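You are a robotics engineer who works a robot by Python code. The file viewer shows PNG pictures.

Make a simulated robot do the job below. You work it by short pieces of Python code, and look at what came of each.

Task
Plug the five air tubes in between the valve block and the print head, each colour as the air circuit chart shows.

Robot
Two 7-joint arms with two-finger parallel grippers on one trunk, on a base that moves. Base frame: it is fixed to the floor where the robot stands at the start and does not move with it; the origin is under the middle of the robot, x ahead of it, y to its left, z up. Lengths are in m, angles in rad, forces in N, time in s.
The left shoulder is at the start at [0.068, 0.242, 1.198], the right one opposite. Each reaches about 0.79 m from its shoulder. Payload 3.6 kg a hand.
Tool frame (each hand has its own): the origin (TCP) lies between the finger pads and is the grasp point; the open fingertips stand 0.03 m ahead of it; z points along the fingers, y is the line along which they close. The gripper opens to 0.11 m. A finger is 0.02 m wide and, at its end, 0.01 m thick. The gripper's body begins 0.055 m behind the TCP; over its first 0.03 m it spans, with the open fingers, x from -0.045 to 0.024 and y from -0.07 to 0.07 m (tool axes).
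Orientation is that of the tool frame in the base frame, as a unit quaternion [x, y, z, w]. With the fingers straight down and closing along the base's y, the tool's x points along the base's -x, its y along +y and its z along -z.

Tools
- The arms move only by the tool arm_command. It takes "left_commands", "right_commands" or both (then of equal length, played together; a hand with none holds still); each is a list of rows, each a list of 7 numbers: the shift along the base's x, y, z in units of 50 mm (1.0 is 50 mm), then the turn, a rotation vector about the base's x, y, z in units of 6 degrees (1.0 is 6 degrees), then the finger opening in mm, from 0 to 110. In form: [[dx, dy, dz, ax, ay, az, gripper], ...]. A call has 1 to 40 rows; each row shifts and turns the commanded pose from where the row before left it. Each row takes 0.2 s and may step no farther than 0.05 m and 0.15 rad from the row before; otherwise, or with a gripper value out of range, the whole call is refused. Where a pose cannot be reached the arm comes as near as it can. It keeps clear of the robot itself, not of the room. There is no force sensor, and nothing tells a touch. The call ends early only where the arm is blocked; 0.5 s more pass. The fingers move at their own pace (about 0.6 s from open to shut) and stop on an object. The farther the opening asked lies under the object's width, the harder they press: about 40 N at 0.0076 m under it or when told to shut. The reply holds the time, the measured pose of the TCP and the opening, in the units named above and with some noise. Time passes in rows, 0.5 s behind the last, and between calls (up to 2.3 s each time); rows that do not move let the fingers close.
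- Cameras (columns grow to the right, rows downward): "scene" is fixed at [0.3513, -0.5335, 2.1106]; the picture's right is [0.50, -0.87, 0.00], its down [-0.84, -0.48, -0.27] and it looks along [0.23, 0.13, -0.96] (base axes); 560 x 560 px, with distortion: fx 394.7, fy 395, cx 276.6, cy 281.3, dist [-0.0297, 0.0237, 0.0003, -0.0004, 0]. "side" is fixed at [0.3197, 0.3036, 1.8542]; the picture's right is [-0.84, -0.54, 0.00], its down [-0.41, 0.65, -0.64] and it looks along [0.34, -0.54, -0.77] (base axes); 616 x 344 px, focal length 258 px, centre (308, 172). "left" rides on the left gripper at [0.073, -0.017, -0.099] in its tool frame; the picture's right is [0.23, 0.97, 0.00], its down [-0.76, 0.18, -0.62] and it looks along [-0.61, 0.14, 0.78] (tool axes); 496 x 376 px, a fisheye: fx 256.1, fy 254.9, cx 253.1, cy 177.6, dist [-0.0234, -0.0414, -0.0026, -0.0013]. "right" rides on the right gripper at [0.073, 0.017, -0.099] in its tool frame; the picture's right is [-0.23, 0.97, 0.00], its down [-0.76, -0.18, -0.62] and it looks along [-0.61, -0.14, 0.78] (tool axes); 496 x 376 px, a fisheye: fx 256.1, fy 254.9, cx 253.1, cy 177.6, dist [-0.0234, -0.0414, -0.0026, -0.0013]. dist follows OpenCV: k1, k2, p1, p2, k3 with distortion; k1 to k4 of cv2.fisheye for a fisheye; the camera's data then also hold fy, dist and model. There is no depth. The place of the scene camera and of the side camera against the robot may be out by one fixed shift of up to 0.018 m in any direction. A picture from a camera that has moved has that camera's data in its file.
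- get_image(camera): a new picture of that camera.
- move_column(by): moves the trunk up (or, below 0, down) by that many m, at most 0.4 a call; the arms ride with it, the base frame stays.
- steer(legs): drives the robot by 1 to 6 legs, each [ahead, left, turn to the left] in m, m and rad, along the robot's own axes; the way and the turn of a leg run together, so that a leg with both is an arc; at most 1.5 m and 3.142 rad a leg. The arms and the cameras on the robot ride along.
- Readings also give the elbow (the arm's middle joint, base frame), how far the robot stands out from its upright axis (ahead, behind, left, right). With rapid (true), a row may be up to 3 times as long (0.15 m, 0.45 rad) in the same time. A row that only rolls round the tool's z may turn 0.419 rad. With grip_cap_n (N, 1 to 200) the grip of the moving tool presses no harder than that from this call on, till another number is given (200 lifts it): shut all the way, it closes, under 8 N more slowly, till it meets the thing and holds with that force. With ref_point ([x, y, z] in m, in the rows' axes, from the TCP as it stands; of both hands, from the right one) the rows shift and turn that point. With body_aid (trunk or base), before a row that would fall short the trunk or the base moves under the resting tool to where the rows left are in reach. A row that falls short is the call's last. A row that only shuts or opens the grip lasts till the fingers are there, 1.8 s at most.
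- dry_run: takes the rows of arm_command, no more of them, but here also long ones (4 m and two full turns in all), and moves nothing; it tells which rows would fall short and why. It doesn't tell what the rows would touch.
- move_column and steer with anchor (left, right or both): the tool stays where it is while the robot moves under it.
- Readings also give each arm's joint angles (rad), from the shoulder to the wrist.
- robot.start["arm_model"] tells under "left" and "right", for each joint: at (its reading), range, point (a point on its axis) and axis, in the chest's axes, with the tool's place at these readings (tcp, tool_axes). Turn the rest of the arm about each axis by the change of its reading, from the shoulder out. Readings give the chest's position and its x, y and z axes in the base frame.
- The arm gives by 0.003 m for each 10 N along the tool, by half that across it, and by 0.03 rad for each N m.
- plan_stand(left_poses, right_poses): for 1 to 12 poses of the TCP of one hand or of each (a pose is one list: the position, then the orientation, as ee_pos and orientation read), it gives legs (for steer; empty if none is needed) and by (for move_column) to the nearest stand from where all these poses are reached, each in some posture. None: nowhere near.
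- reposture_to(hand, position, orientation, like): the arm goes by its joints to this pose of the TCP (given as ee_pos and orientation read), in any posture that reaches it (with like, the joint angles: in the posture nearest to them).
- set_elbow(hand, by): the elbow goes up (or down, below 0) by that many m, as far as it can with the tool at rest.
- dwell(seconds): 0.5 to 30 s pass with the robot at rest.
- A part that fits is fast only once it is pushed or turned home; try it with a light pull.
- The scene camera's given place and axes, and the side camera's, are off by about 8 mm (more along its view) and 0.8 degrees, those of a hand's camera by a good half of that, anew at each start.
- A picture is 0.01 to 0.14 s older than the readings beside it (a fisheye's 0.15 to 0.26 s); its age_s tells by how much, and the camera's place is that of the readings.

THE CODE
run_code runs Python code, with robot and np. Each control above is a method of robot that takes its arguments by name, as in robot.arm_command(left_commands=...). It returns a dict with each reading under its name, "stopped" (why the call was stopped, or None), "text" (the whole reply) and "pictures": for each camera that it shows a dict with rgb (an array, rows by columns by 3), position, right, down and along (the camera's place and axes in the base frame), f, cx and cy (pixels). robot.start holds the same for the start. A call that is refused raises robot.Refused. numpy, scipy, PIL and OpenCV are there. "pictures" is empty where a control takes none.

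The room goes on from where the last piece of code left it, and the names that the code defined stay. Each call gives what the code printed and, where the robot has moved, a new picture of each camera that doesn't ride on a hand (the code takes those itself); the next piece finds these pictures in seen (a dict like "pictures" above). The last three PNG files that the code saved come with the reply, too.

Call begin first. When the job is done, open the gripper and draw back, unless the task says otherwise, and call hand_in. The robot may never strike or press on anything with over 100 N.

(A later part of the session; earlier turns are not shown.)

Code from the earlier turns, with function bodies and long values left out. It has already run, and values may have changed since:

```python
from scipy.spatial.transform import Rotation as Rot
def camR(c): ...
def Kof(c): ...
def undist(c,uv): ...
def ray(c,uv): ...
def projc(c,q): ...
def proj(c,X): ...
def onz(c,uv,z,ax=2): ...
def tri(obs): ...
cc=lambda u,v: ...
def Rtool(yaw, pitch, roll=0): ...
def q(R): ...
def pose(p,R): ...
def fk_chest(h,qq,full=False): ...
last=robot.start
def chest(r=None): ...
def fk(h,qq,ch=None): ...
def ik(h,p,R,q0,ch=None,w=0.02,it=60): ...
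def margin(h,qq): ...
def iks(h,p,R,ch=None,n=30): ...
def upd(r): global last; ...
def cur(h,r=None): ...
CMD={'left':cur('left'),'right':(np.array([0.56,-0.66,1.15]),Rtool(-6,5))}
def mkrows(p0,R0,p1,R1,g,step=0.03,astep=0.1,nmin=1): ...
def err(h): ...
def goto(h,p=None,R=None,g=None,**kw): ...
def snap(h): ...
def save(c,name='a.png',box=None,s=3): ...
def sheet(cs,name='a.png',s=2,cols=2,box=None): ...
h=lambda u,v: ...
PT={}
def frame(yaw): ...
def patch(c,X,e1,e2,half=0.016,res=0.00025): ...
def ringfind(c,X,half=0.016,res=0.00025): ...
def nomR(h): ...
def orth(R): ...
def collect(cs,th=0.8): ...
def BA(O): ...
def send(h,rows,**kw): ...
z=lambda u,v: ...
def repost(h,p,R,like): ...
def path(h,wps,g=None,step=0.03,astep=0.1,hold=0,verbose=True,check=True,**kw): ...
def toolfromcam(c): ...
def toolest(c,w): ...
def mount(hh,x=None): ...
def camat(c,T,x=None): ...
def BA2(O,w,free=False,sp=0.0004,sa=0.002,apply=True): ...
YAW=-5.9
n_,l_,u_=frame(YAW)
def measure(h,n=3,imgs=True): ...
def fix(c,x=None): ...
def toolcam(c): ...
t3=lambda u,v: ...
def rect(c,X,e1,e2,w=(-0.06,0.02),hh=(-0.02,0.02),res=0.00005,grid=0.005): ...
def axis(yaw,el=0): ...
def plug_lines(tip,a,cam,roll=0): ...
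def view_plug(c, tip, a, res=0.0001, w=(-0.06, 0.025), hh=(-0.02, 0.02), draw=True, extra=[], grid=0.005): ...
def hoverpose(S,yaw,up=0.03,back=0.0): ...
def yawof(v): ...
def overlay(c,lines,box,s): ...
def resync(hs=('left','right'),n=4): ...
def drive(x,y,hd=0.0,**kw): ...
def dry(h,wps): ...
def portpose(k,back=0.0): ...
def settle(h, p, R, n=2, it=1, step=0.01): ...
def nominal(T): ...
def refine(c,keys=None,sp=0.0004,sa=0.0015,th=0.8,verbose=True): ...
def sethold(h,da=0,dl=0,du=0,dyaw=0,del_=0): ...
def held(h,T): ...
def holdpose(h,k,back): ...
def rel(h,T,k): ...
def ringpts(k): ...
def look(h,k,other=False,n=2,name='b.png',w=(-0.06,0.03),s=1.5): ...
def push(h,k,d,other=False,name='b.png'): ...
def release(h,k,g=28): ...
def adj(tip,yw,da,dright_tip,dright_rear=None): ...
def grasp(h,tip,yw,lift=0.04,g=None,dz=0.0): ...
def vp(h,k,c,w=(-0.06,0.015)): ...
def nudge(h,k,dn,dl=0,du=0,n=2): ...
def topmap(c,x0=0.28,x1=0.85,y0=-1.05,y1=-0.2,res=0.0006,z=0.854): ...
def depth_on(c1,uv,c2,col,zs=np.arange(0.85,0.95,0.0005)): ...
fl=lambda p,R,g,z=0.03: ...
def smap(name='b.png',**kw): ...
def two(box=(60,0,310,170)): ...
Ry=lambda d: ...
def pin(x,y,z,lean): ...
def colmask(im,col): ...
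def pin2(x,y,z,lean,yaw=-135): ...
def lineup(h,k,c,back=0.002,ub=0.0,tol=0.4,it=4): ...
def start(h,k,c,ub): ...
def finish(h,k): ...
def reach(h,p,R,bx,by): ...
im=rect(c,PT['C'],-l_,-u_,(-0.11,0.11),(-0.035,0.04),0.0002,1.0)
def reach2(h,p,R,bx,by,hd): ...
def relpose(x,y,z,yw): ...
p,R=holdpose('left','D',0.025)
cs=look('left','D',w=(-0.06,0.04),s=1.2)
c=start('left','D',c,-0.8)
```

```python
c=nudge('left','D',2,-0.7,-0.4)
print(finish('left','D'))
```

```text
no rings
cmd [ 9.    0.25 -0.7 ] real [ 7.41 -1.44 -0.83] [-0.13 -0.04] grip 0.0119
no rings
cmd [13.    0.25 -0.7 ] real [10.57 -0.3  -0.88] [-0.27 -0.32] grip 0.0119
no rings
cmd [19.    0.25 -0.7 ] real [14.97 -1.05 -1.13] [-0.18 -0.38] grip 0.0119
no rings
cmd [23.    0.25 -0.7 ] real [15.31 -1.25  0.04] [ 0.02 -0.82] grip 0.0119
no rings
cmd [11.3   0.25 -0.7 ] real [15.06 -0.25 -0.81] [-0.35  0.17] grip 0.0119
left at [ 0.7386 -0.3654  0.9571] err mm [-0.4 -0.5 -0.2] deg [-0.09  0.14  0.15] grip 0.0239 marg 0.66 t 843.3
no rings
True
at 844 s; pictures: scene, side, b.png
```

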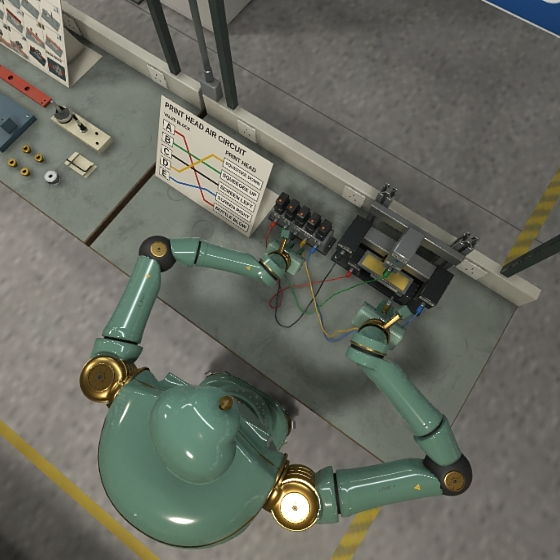

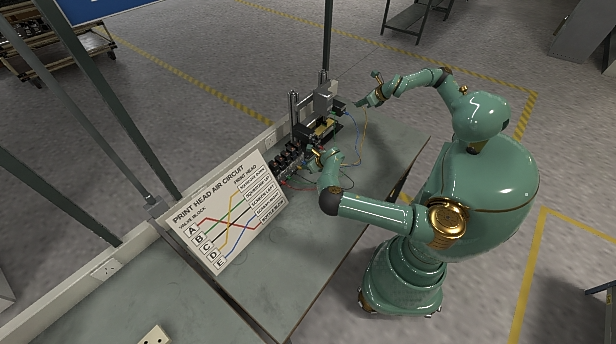

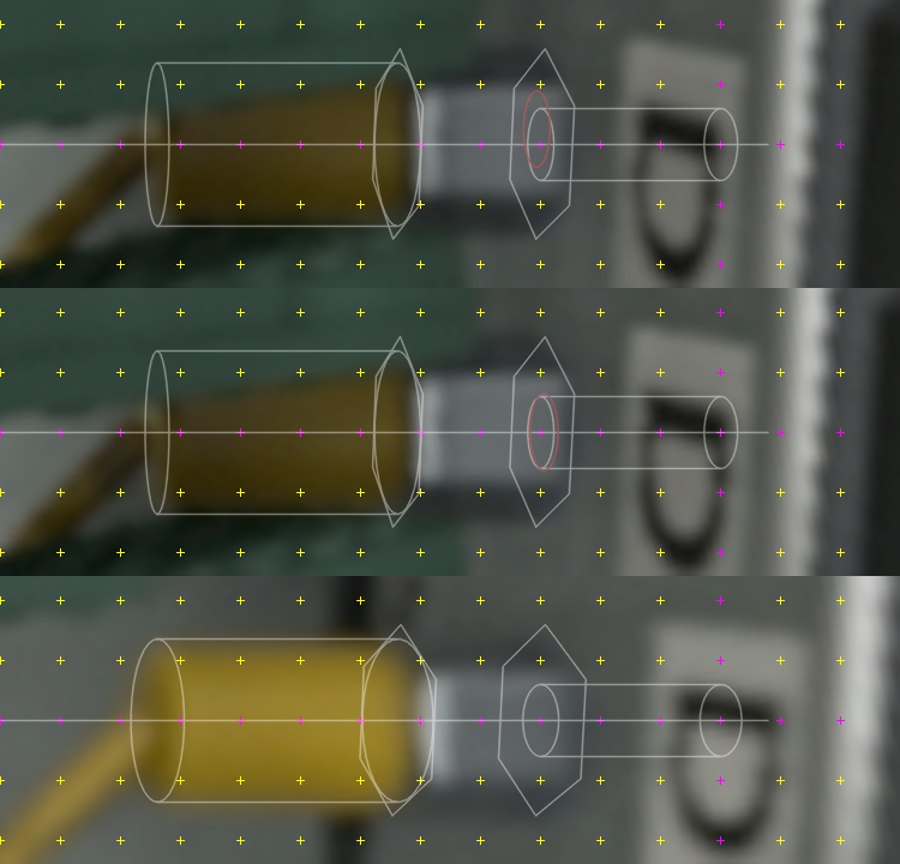

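```python
path('left',[(np.array([0.70,-0.35,1.02]),None),(np.array([0.62,-0.27,1.09]),None)],step=0.025)
p,R=holdpose('right','DOWN',0.025)
path('right',[(p-0.025*n_+[0,0,0.005],R),(p,R)],step=0.012)
cs=look('right','DOWN',w=(-0.06,0.04),s=1.2); c=cs[0]
save(c,'a.png',s=2)
```

```text
left at [ 0.6197 -0.2716  1.0892] err mm [-0.3 -1.6 -0.8] deg [ 0.14  0.13 -0.12] grip 0.0239 marg 0.28 t 846.8
right at [ 0.7108 -0.6346  1.1482] err mm [ 0.4 -0.4  0.6] deg [-0.14  0.15  0.06] grip 0.0118 marg 0.68 t 849.1
right rings ['DOWN'] shift [0.03 0.03 0.02] [ 0. -0.  0.] res px 0.0
tip-port [-24.34  -0.24   0.32] [ 0.07 -0.11]
at 850 s; pictures: scene, side, b.png, a.png
```

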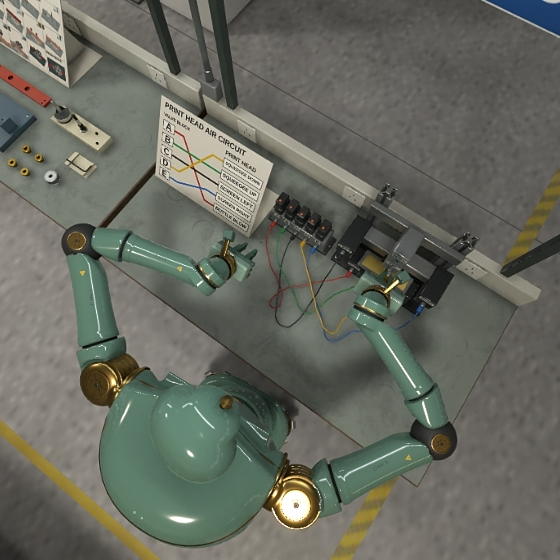

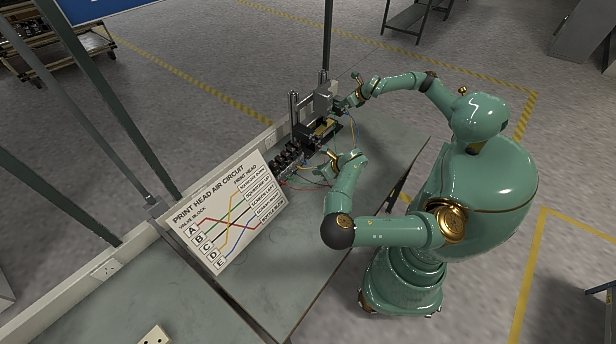

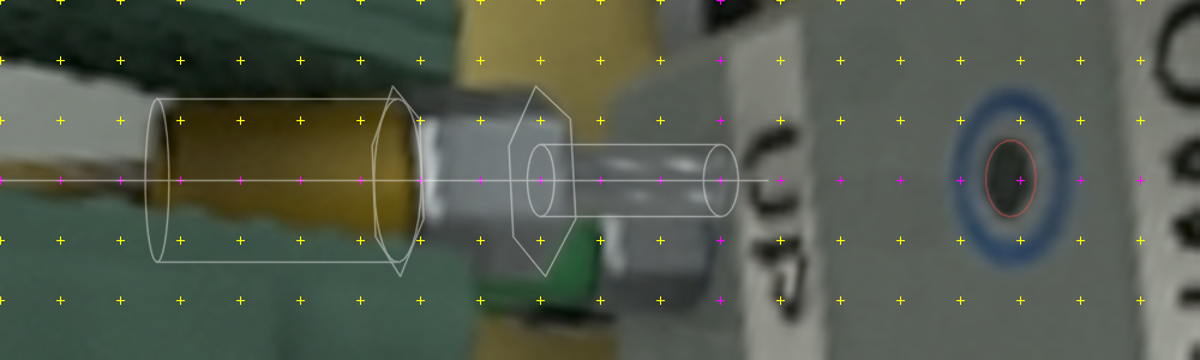

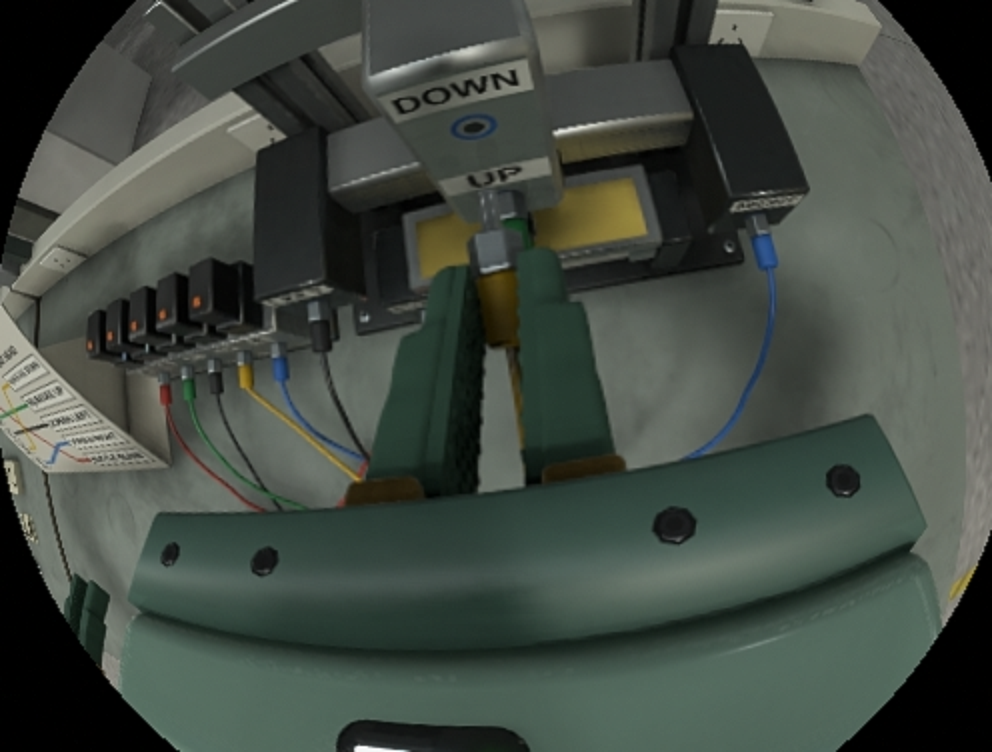

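```python
c=start('right','DOWN',c,-1.2)
```

```text
tip-port [-2.04 -0.19 -1.08] [ 0.1  -0.09]
cmd [ 4.   0.  -1.2] real [ 2.86  0.13 -0.54] [-0.13  0.01] grip 0.0118
cmd [ 7.   0.  -1.2] real [ 4.95  0.21 -1.22] [ 0.15 -0.39] grip 0.0118
at 857 s; pictures: scene, side, b.png
```

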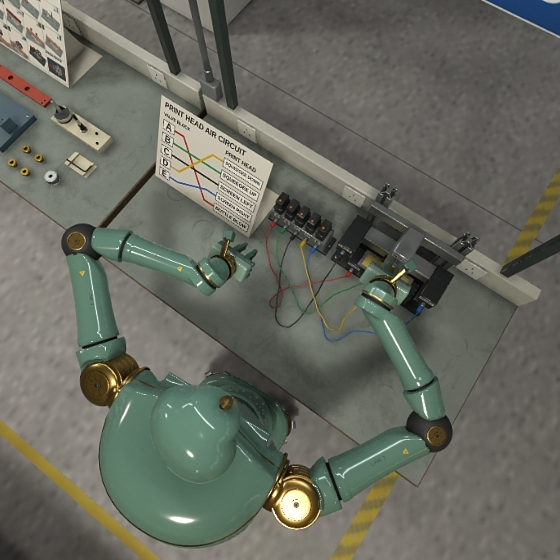

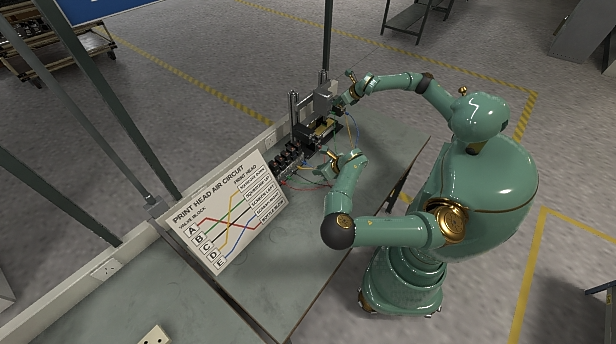

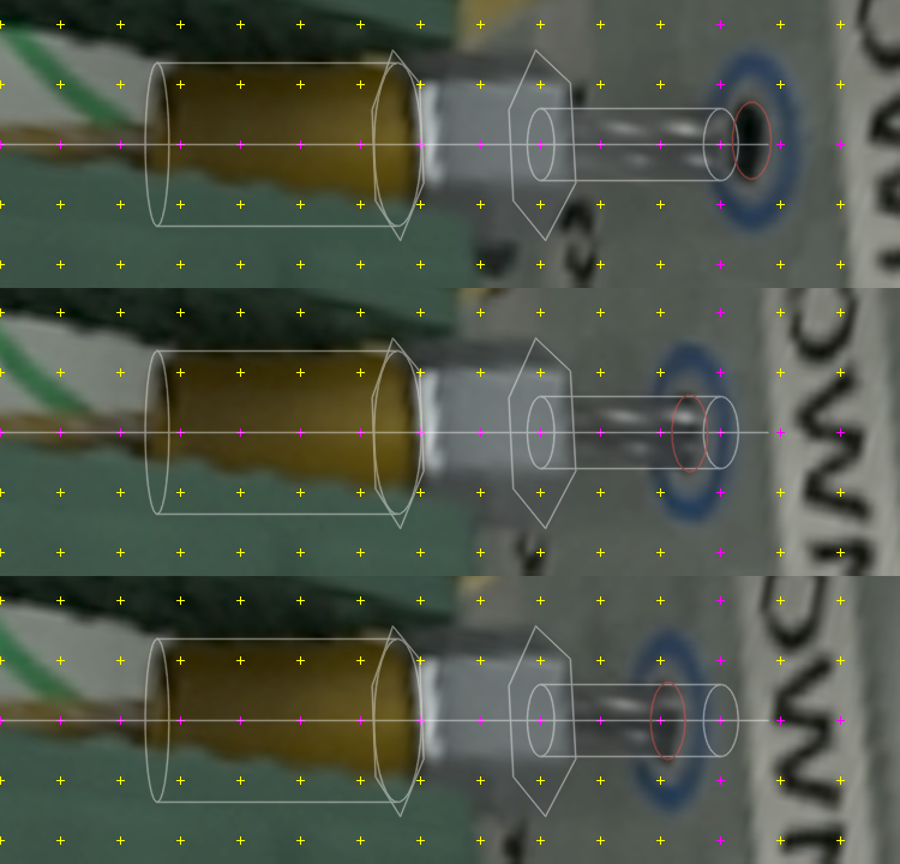

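```python
print(finish('right','DOWN'))
```

```text
cmd [13.   0.  -1.2] real [ 9.37  0.07 -0.27] [ 0.   -0.36] grip 0.0118
no rings
cmd [19.   0.  -1.2] real [14.3  -0.56  0.16] [ 0.09 -0.51] grip 0.0118
no rings
cmd [23.   0.  -1.2] real [15.3  -0.95 -0.92] [ 0.1  -0.89] grip 0.0118
no rings
cmd [11.3  0.  -1.2] real [15.23 -0.01 -0.09] [0.01 0.31] grip 0.0118
right at [ 0.7107 -0.6355  1.1861] err mm [-0.2 -1.3 -0.3] deg [-0.24  0.15  0.01] grip 0.0242 marg 0.73 t 869.2
no rings
True
at 870 s; pictures: scene, side, b.png
```

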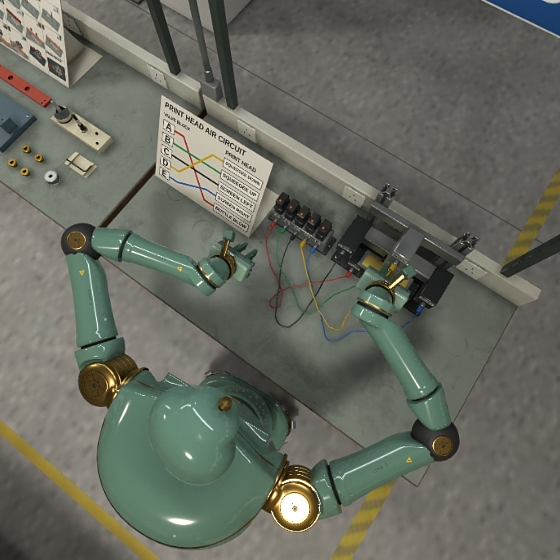

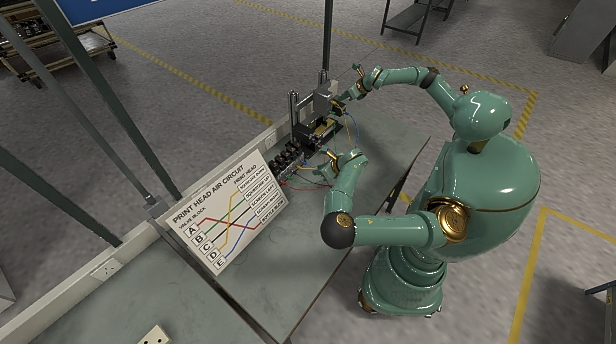

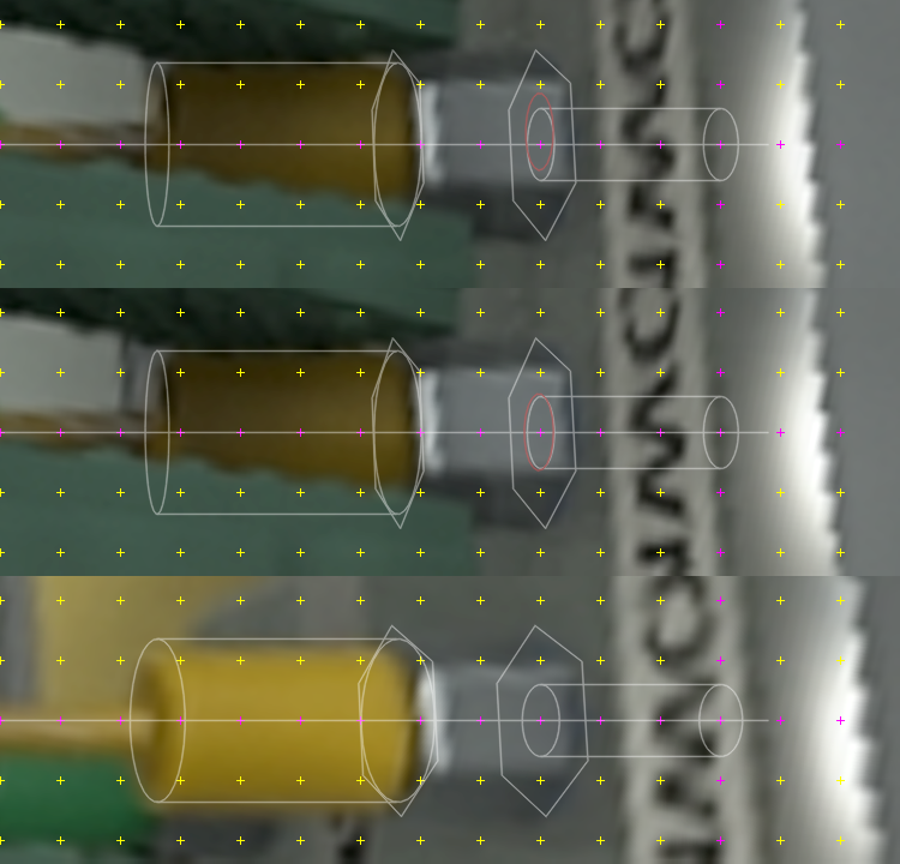

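```python
path('left',[(np.array([0.60,-0.06,1.12]),None)],step=0.03)
path('right',[(np.array([0.67,-0.63,1.22]),None),(np.array([0.66,-0.42,1.20]),None),(np.array([0.72,-0.33,1.06]),Rtool(YAW,65)),(np.array([0.755,-0.315,0.98]),Rtool(YAW,68))],step=0.025)
c=measure('right',4)
save(c,'a.png',s=2)
im=rect(c,PT['C'],-l_,-n_,(-0.11,0.11),(-0.02,0.05),0.0002,0.01)
save(im,'b.png',s=1.3)
```

```text
left at [ 0.6009 -0.0595  1.1219] err mm [0.9 0.5 1.9] deg [ 0.08  0.14 -0.27] grip 0.0239 marg 0.32 t 872.2
right hand would fall short: row 22, 23, 24 (row 22: joint 2 at its end (1 is at the shoulder); short by 0.006 m and 0.0 rad; the last pose is in reach with the trunk moved by -0.15 m; with body_aid the robot looks for a place from which the rows are in reach)
Traceback (most recent call last):
  File "code128", line 2, in <module>
    path('right',[(np.array([0.67,-0.63,1.22]),None),(np.array([0.66,-0.42,1.20]),None),(np.array([0.72,-0.33,1.06]),Rtool(YAW,65)),(np.array([0.755,-0.315,0.98]),Rtool(YAW,68))],step=0.025)
    ~~~~^^^^^^^^^^^^^^^^^^^^^^^^^^^^^^^^^^^^^^^^^^^^^^^^^^^^^^^^^^^^^^^^^^^^^^^^^^^^^^^^^^^^^^^^^^^^^^^^^^^^^^^^^^^^^^^^^^^^^^^^^^^^^^^^^^^^^^^^^^^^^^^^^^^^^^^^^^^^^^^^^^^^^^^^^^^^^^^^^^^^^^
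  File "code17", line 12, in path
    print(d['text']); raise RuntimeError('dry run')
                      ^^^^^^^^^^^^^^^^^^^^^^^^^^^^^
RuntimeError: dry run
at 872 s; pictures: scene, side
```

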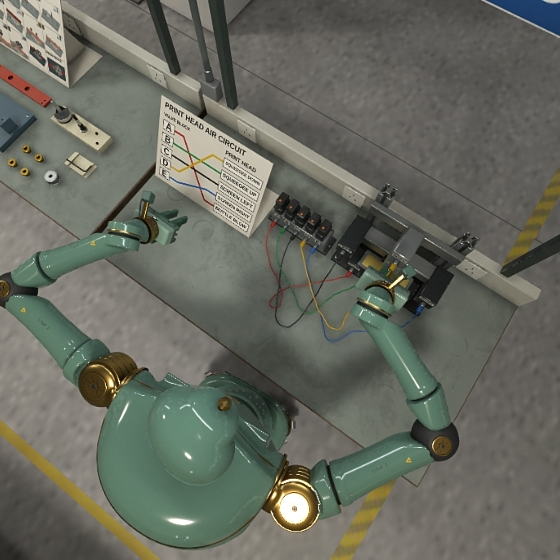

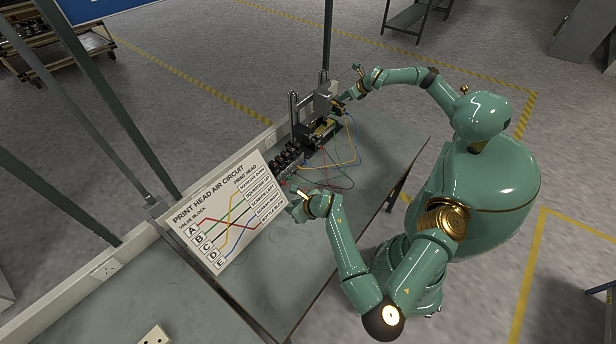

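```python
path('right',[(np.array([0.66,-0.63,1.22]),None)],step=0.025)
drive(0.11,-0.25)
path('right',[(np.array([0.67,-0.40,1.19]),None),(np.array([0.72,-0.33,1.06]),Rtool(YAW,65)),(np.array([0.755,-0.315,0.98]),Rtool(YAW,68))],step=0.025)
c=measure('right',4)
save(c,'a.png',s=2)
im=rect(c,PT['C'],-l_,-n_,(-0.11,0.11),(-0.02,0.05),0.0002,0.01)
save(im,'b.png',s=1.3)
```

```text
right at [ 0.6587 -0.63    1.2215] err mm [-1.3  0.   1.5] deg [-0.04 -0.11  0.1 ] grip 0.0242 marg 0.57 t 873.2
base [0.111, -0.2556, -0.001] None [0.6031 0.1162 1.122 ] [ 0.664  -0.4554  1.2206]
right at [ 0.7557 -0.3128  0.9789] err mm [ 0.7  2.2 -1.1] deg [-0.07  0.19 -0.3 ] grip 0.0242 marg 0.57 t 880.7
at 883 s; pictures: scene, side, a.png, b.png
```

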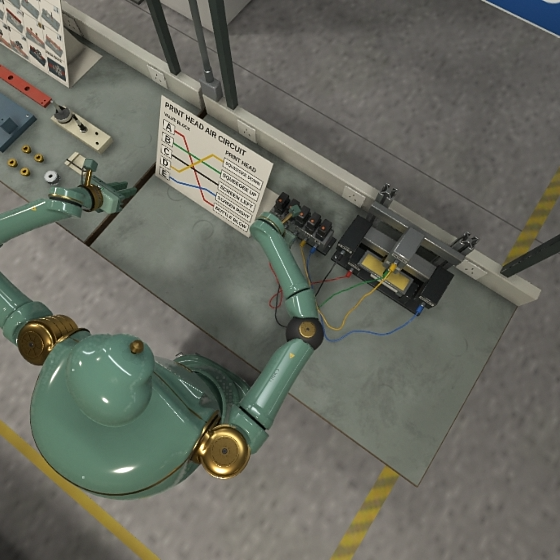

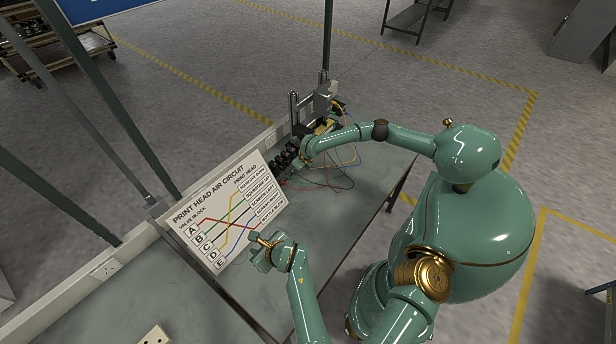

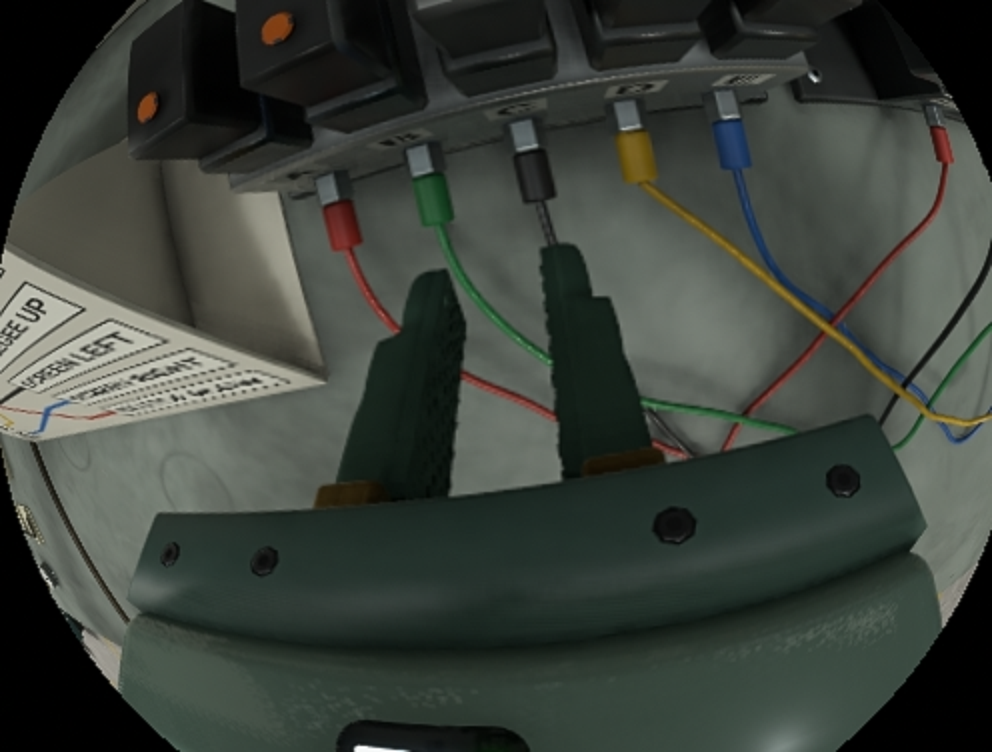

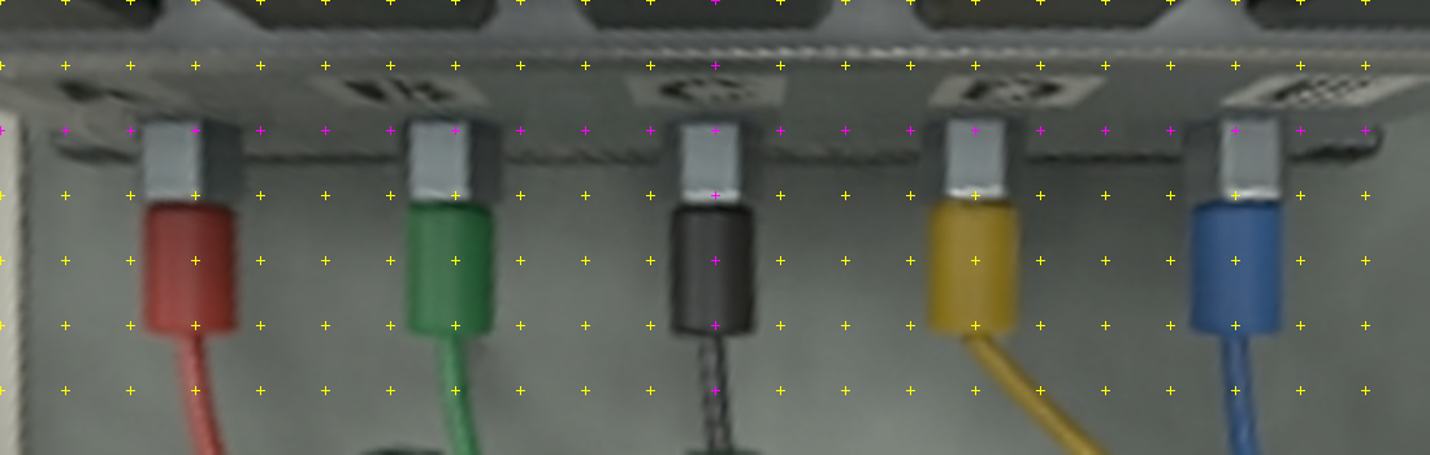

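```python
path('right',[(np.array([0.72,-0.33,1.06]),Rtool(YAW,65))],step=0.025)
path('right',[(np.array([0.715,-0.44,1.06]),Rtool(YAW-10,55))],step=0.02)
c1=measure('right',4)
path('right',[(np.array([0.67,-0.42,1.20]),Rtool(YAW,45)),(np.array([0.64,-0.47,1.23]),Rtool(YAW,45))],step=0.025)
drive(0.10,-0.50)
path('right',[(np.array([0.66,-0.79,1.21]),None),(np.array([0.71,-0.78,1.10]),Rtool(5,45))],step=0.025)
c2=measure('right',4)
ims=[view_plug(c,PT[k]+0.015*n_,n_,w=(-0.06,0.005),hh=(-0.012,0.012),res=0.00012) for c,k in [(c1,'BLOW'),(c1,'LEFT'),(c2,'RIGHT'),(c2,'UP')]]
sheet(ims,'b.png',s=1.2,cols=2)
sheet([c1,c2],'a.png',s=1.5)
```

```text
right at [ 0.7194 -0.3292  1.0606] err mm [-0.6  0.8  0.6] deg [0.01 0.02 0.03] grip 0.0242 marg 0.72 t 884.1
right at [ 0.7143 -0.4392  1.0582] err mm [-0.7  0.8 -1.8] deg [ 0.12 -0.39  0.05] grip 0.0242 marg 0.8 t 885.7
right at [ 0.6413 -0.4688  1.2295] err mm [ 1.3  1.2 -0.5] deg [-0.14  0.04  0.26] grip 0.0242 marg 0.49 t 890.1
base [0.1021, -0.4943, -0.008] None [ 0.5911 -0.1242  1.1224] [ 0.6298 -0.7081  1.2292]
right at [ 0.7099 -0.7786  1.0995] err mm [-0.1  1.4 -0.5] deg [ 0.03  0.29 -0.02] grip 0.0242 marg 0.68 t 896.9
at 899 s; pictures: scene, side, b.png, a.png
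```

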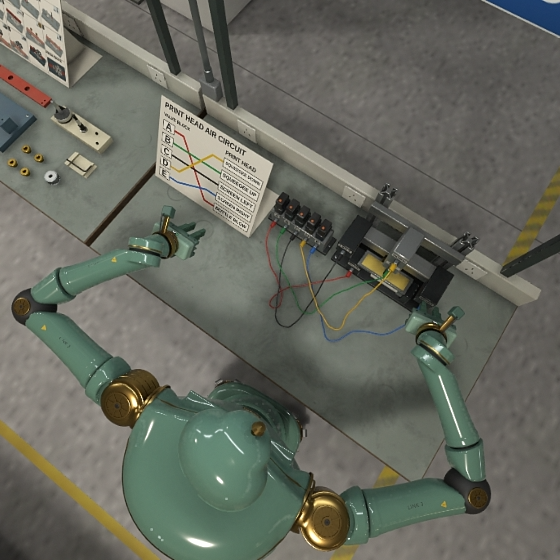

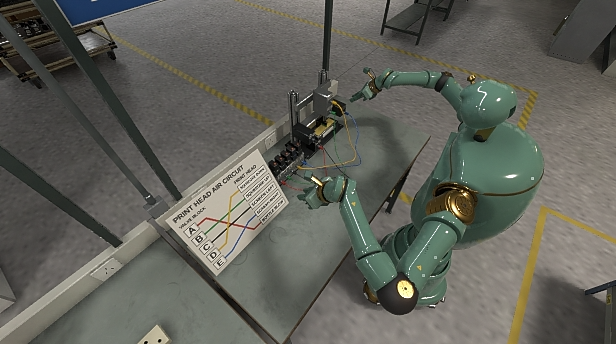

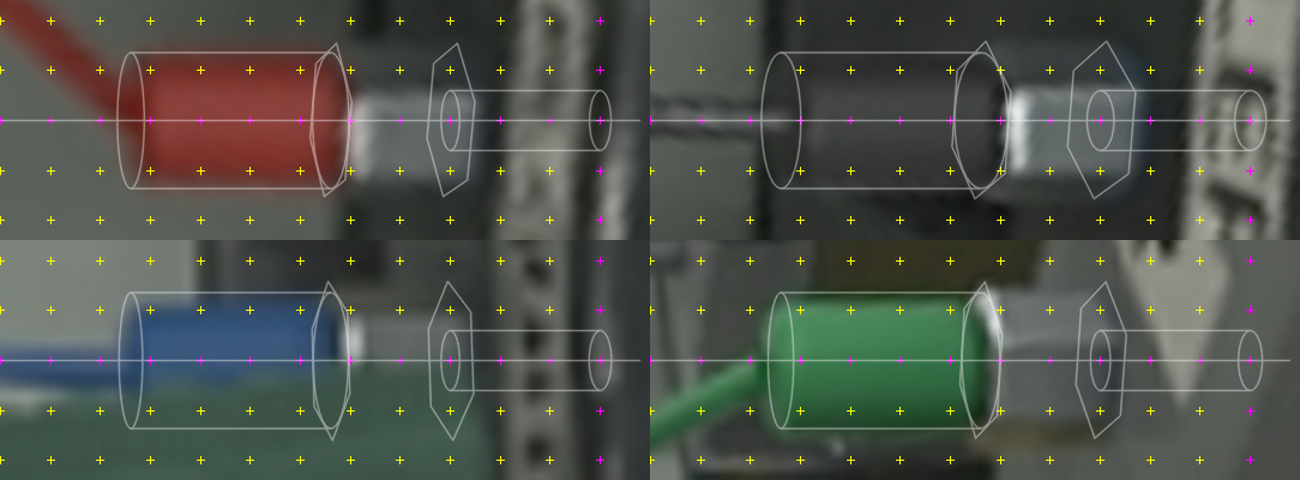

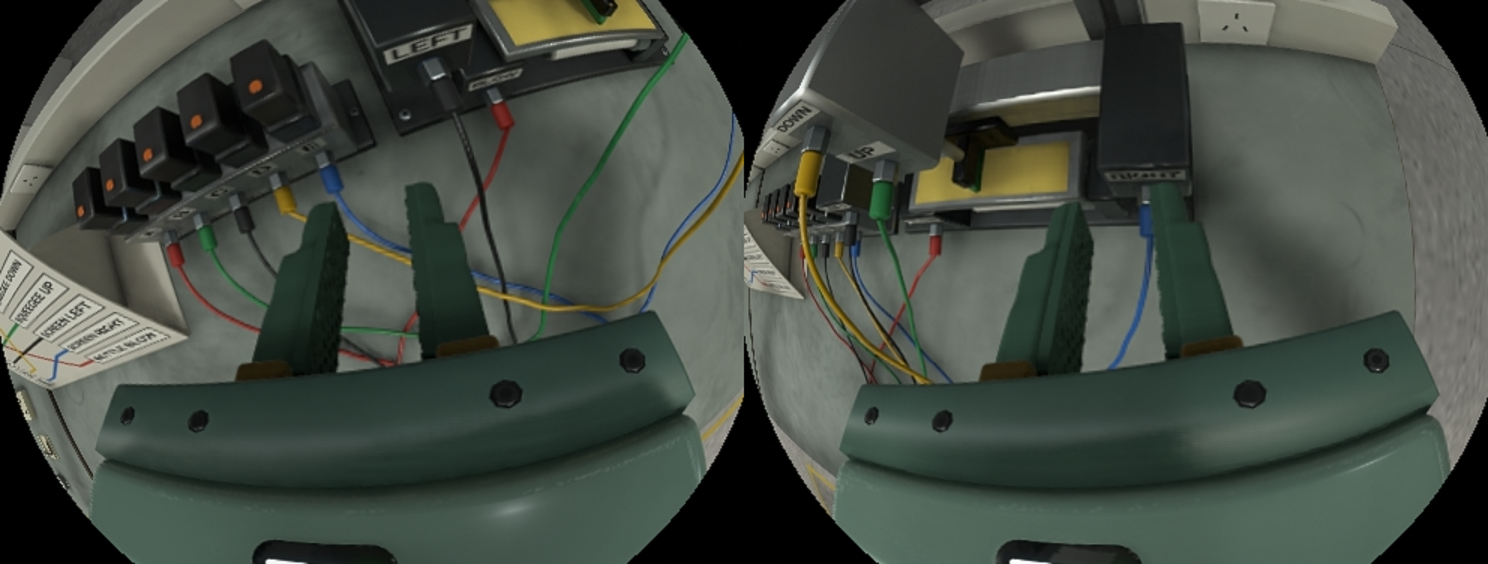

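```python
path('right',[(np.array([0.66,-0.82,1.17]),None),(np.array([0.61,-0.84,1.20]),Rtool(-5,45))],step=0.025)
goto('right',g=80,hold=2,check=False); goto('left',g=80,hold=2,check=False)
drive(-0.12,-0.49)
upd(robot.dwell(seconds=3))
cs=smap('a.png',x0=0.35,x1=1.05,y0=-1.0,y1=0.3,res=0.001)
```

```text
right at [ 0.6089 -0.8412  1.2004] err mm [-1.1 -1.2  0.4] deg [-0.    0.03 -0.09] grip 0.0242 marg 0.4 t 900.8
right at [ 0.6107 -0.8407  1.2004] err mm [ 0.7 -0.7  0.4] deg [-0.06  0.19 -0.23] grip 0.0797 marg 0.4 t 901.9
left at [ 0.5918 -0.1241  1.1219] err mm [ 0.7  0.1 -0.5] deg [0.01 0.15 0.  ] grip 0.0797 marg 0.32 t 903.1
base [-0.1204, -0.49, 0.004] None [ 0.3673 -0.1196  1.1219] [ 0.3901 -0.8357  1.2005]
at 910 s; pictures: scene, side, a.png
```

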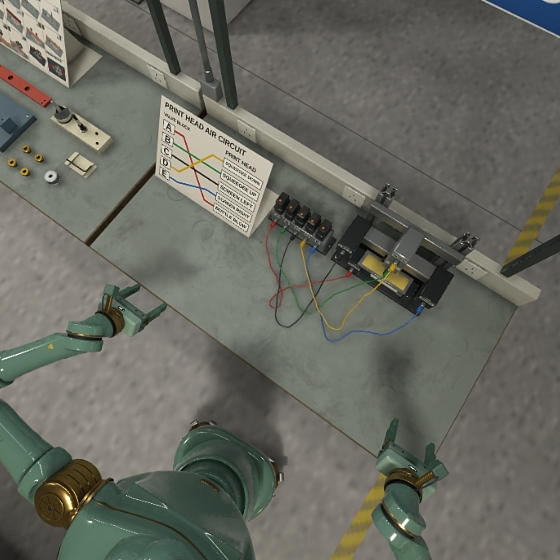

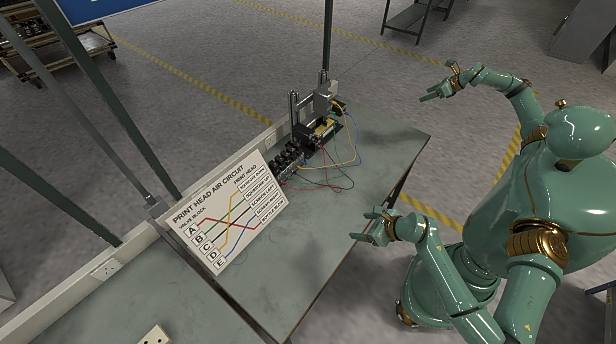

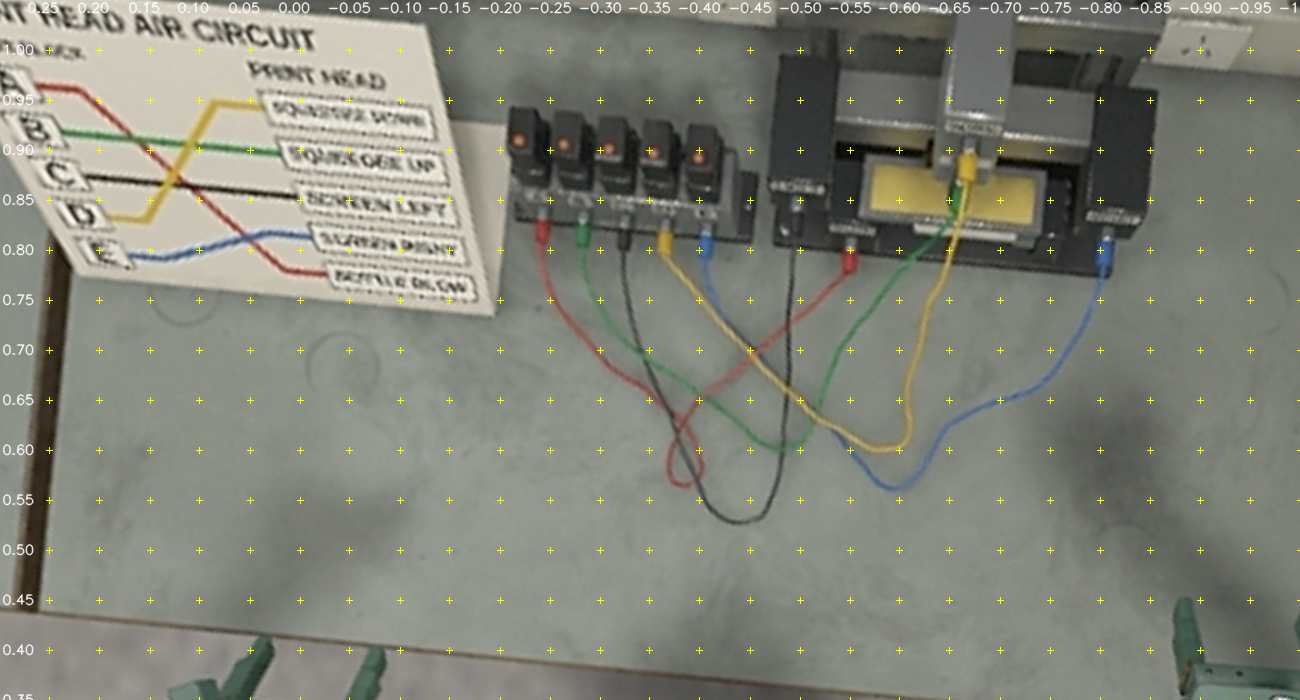

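Request:
hand_in()

```text
Handed in.
```

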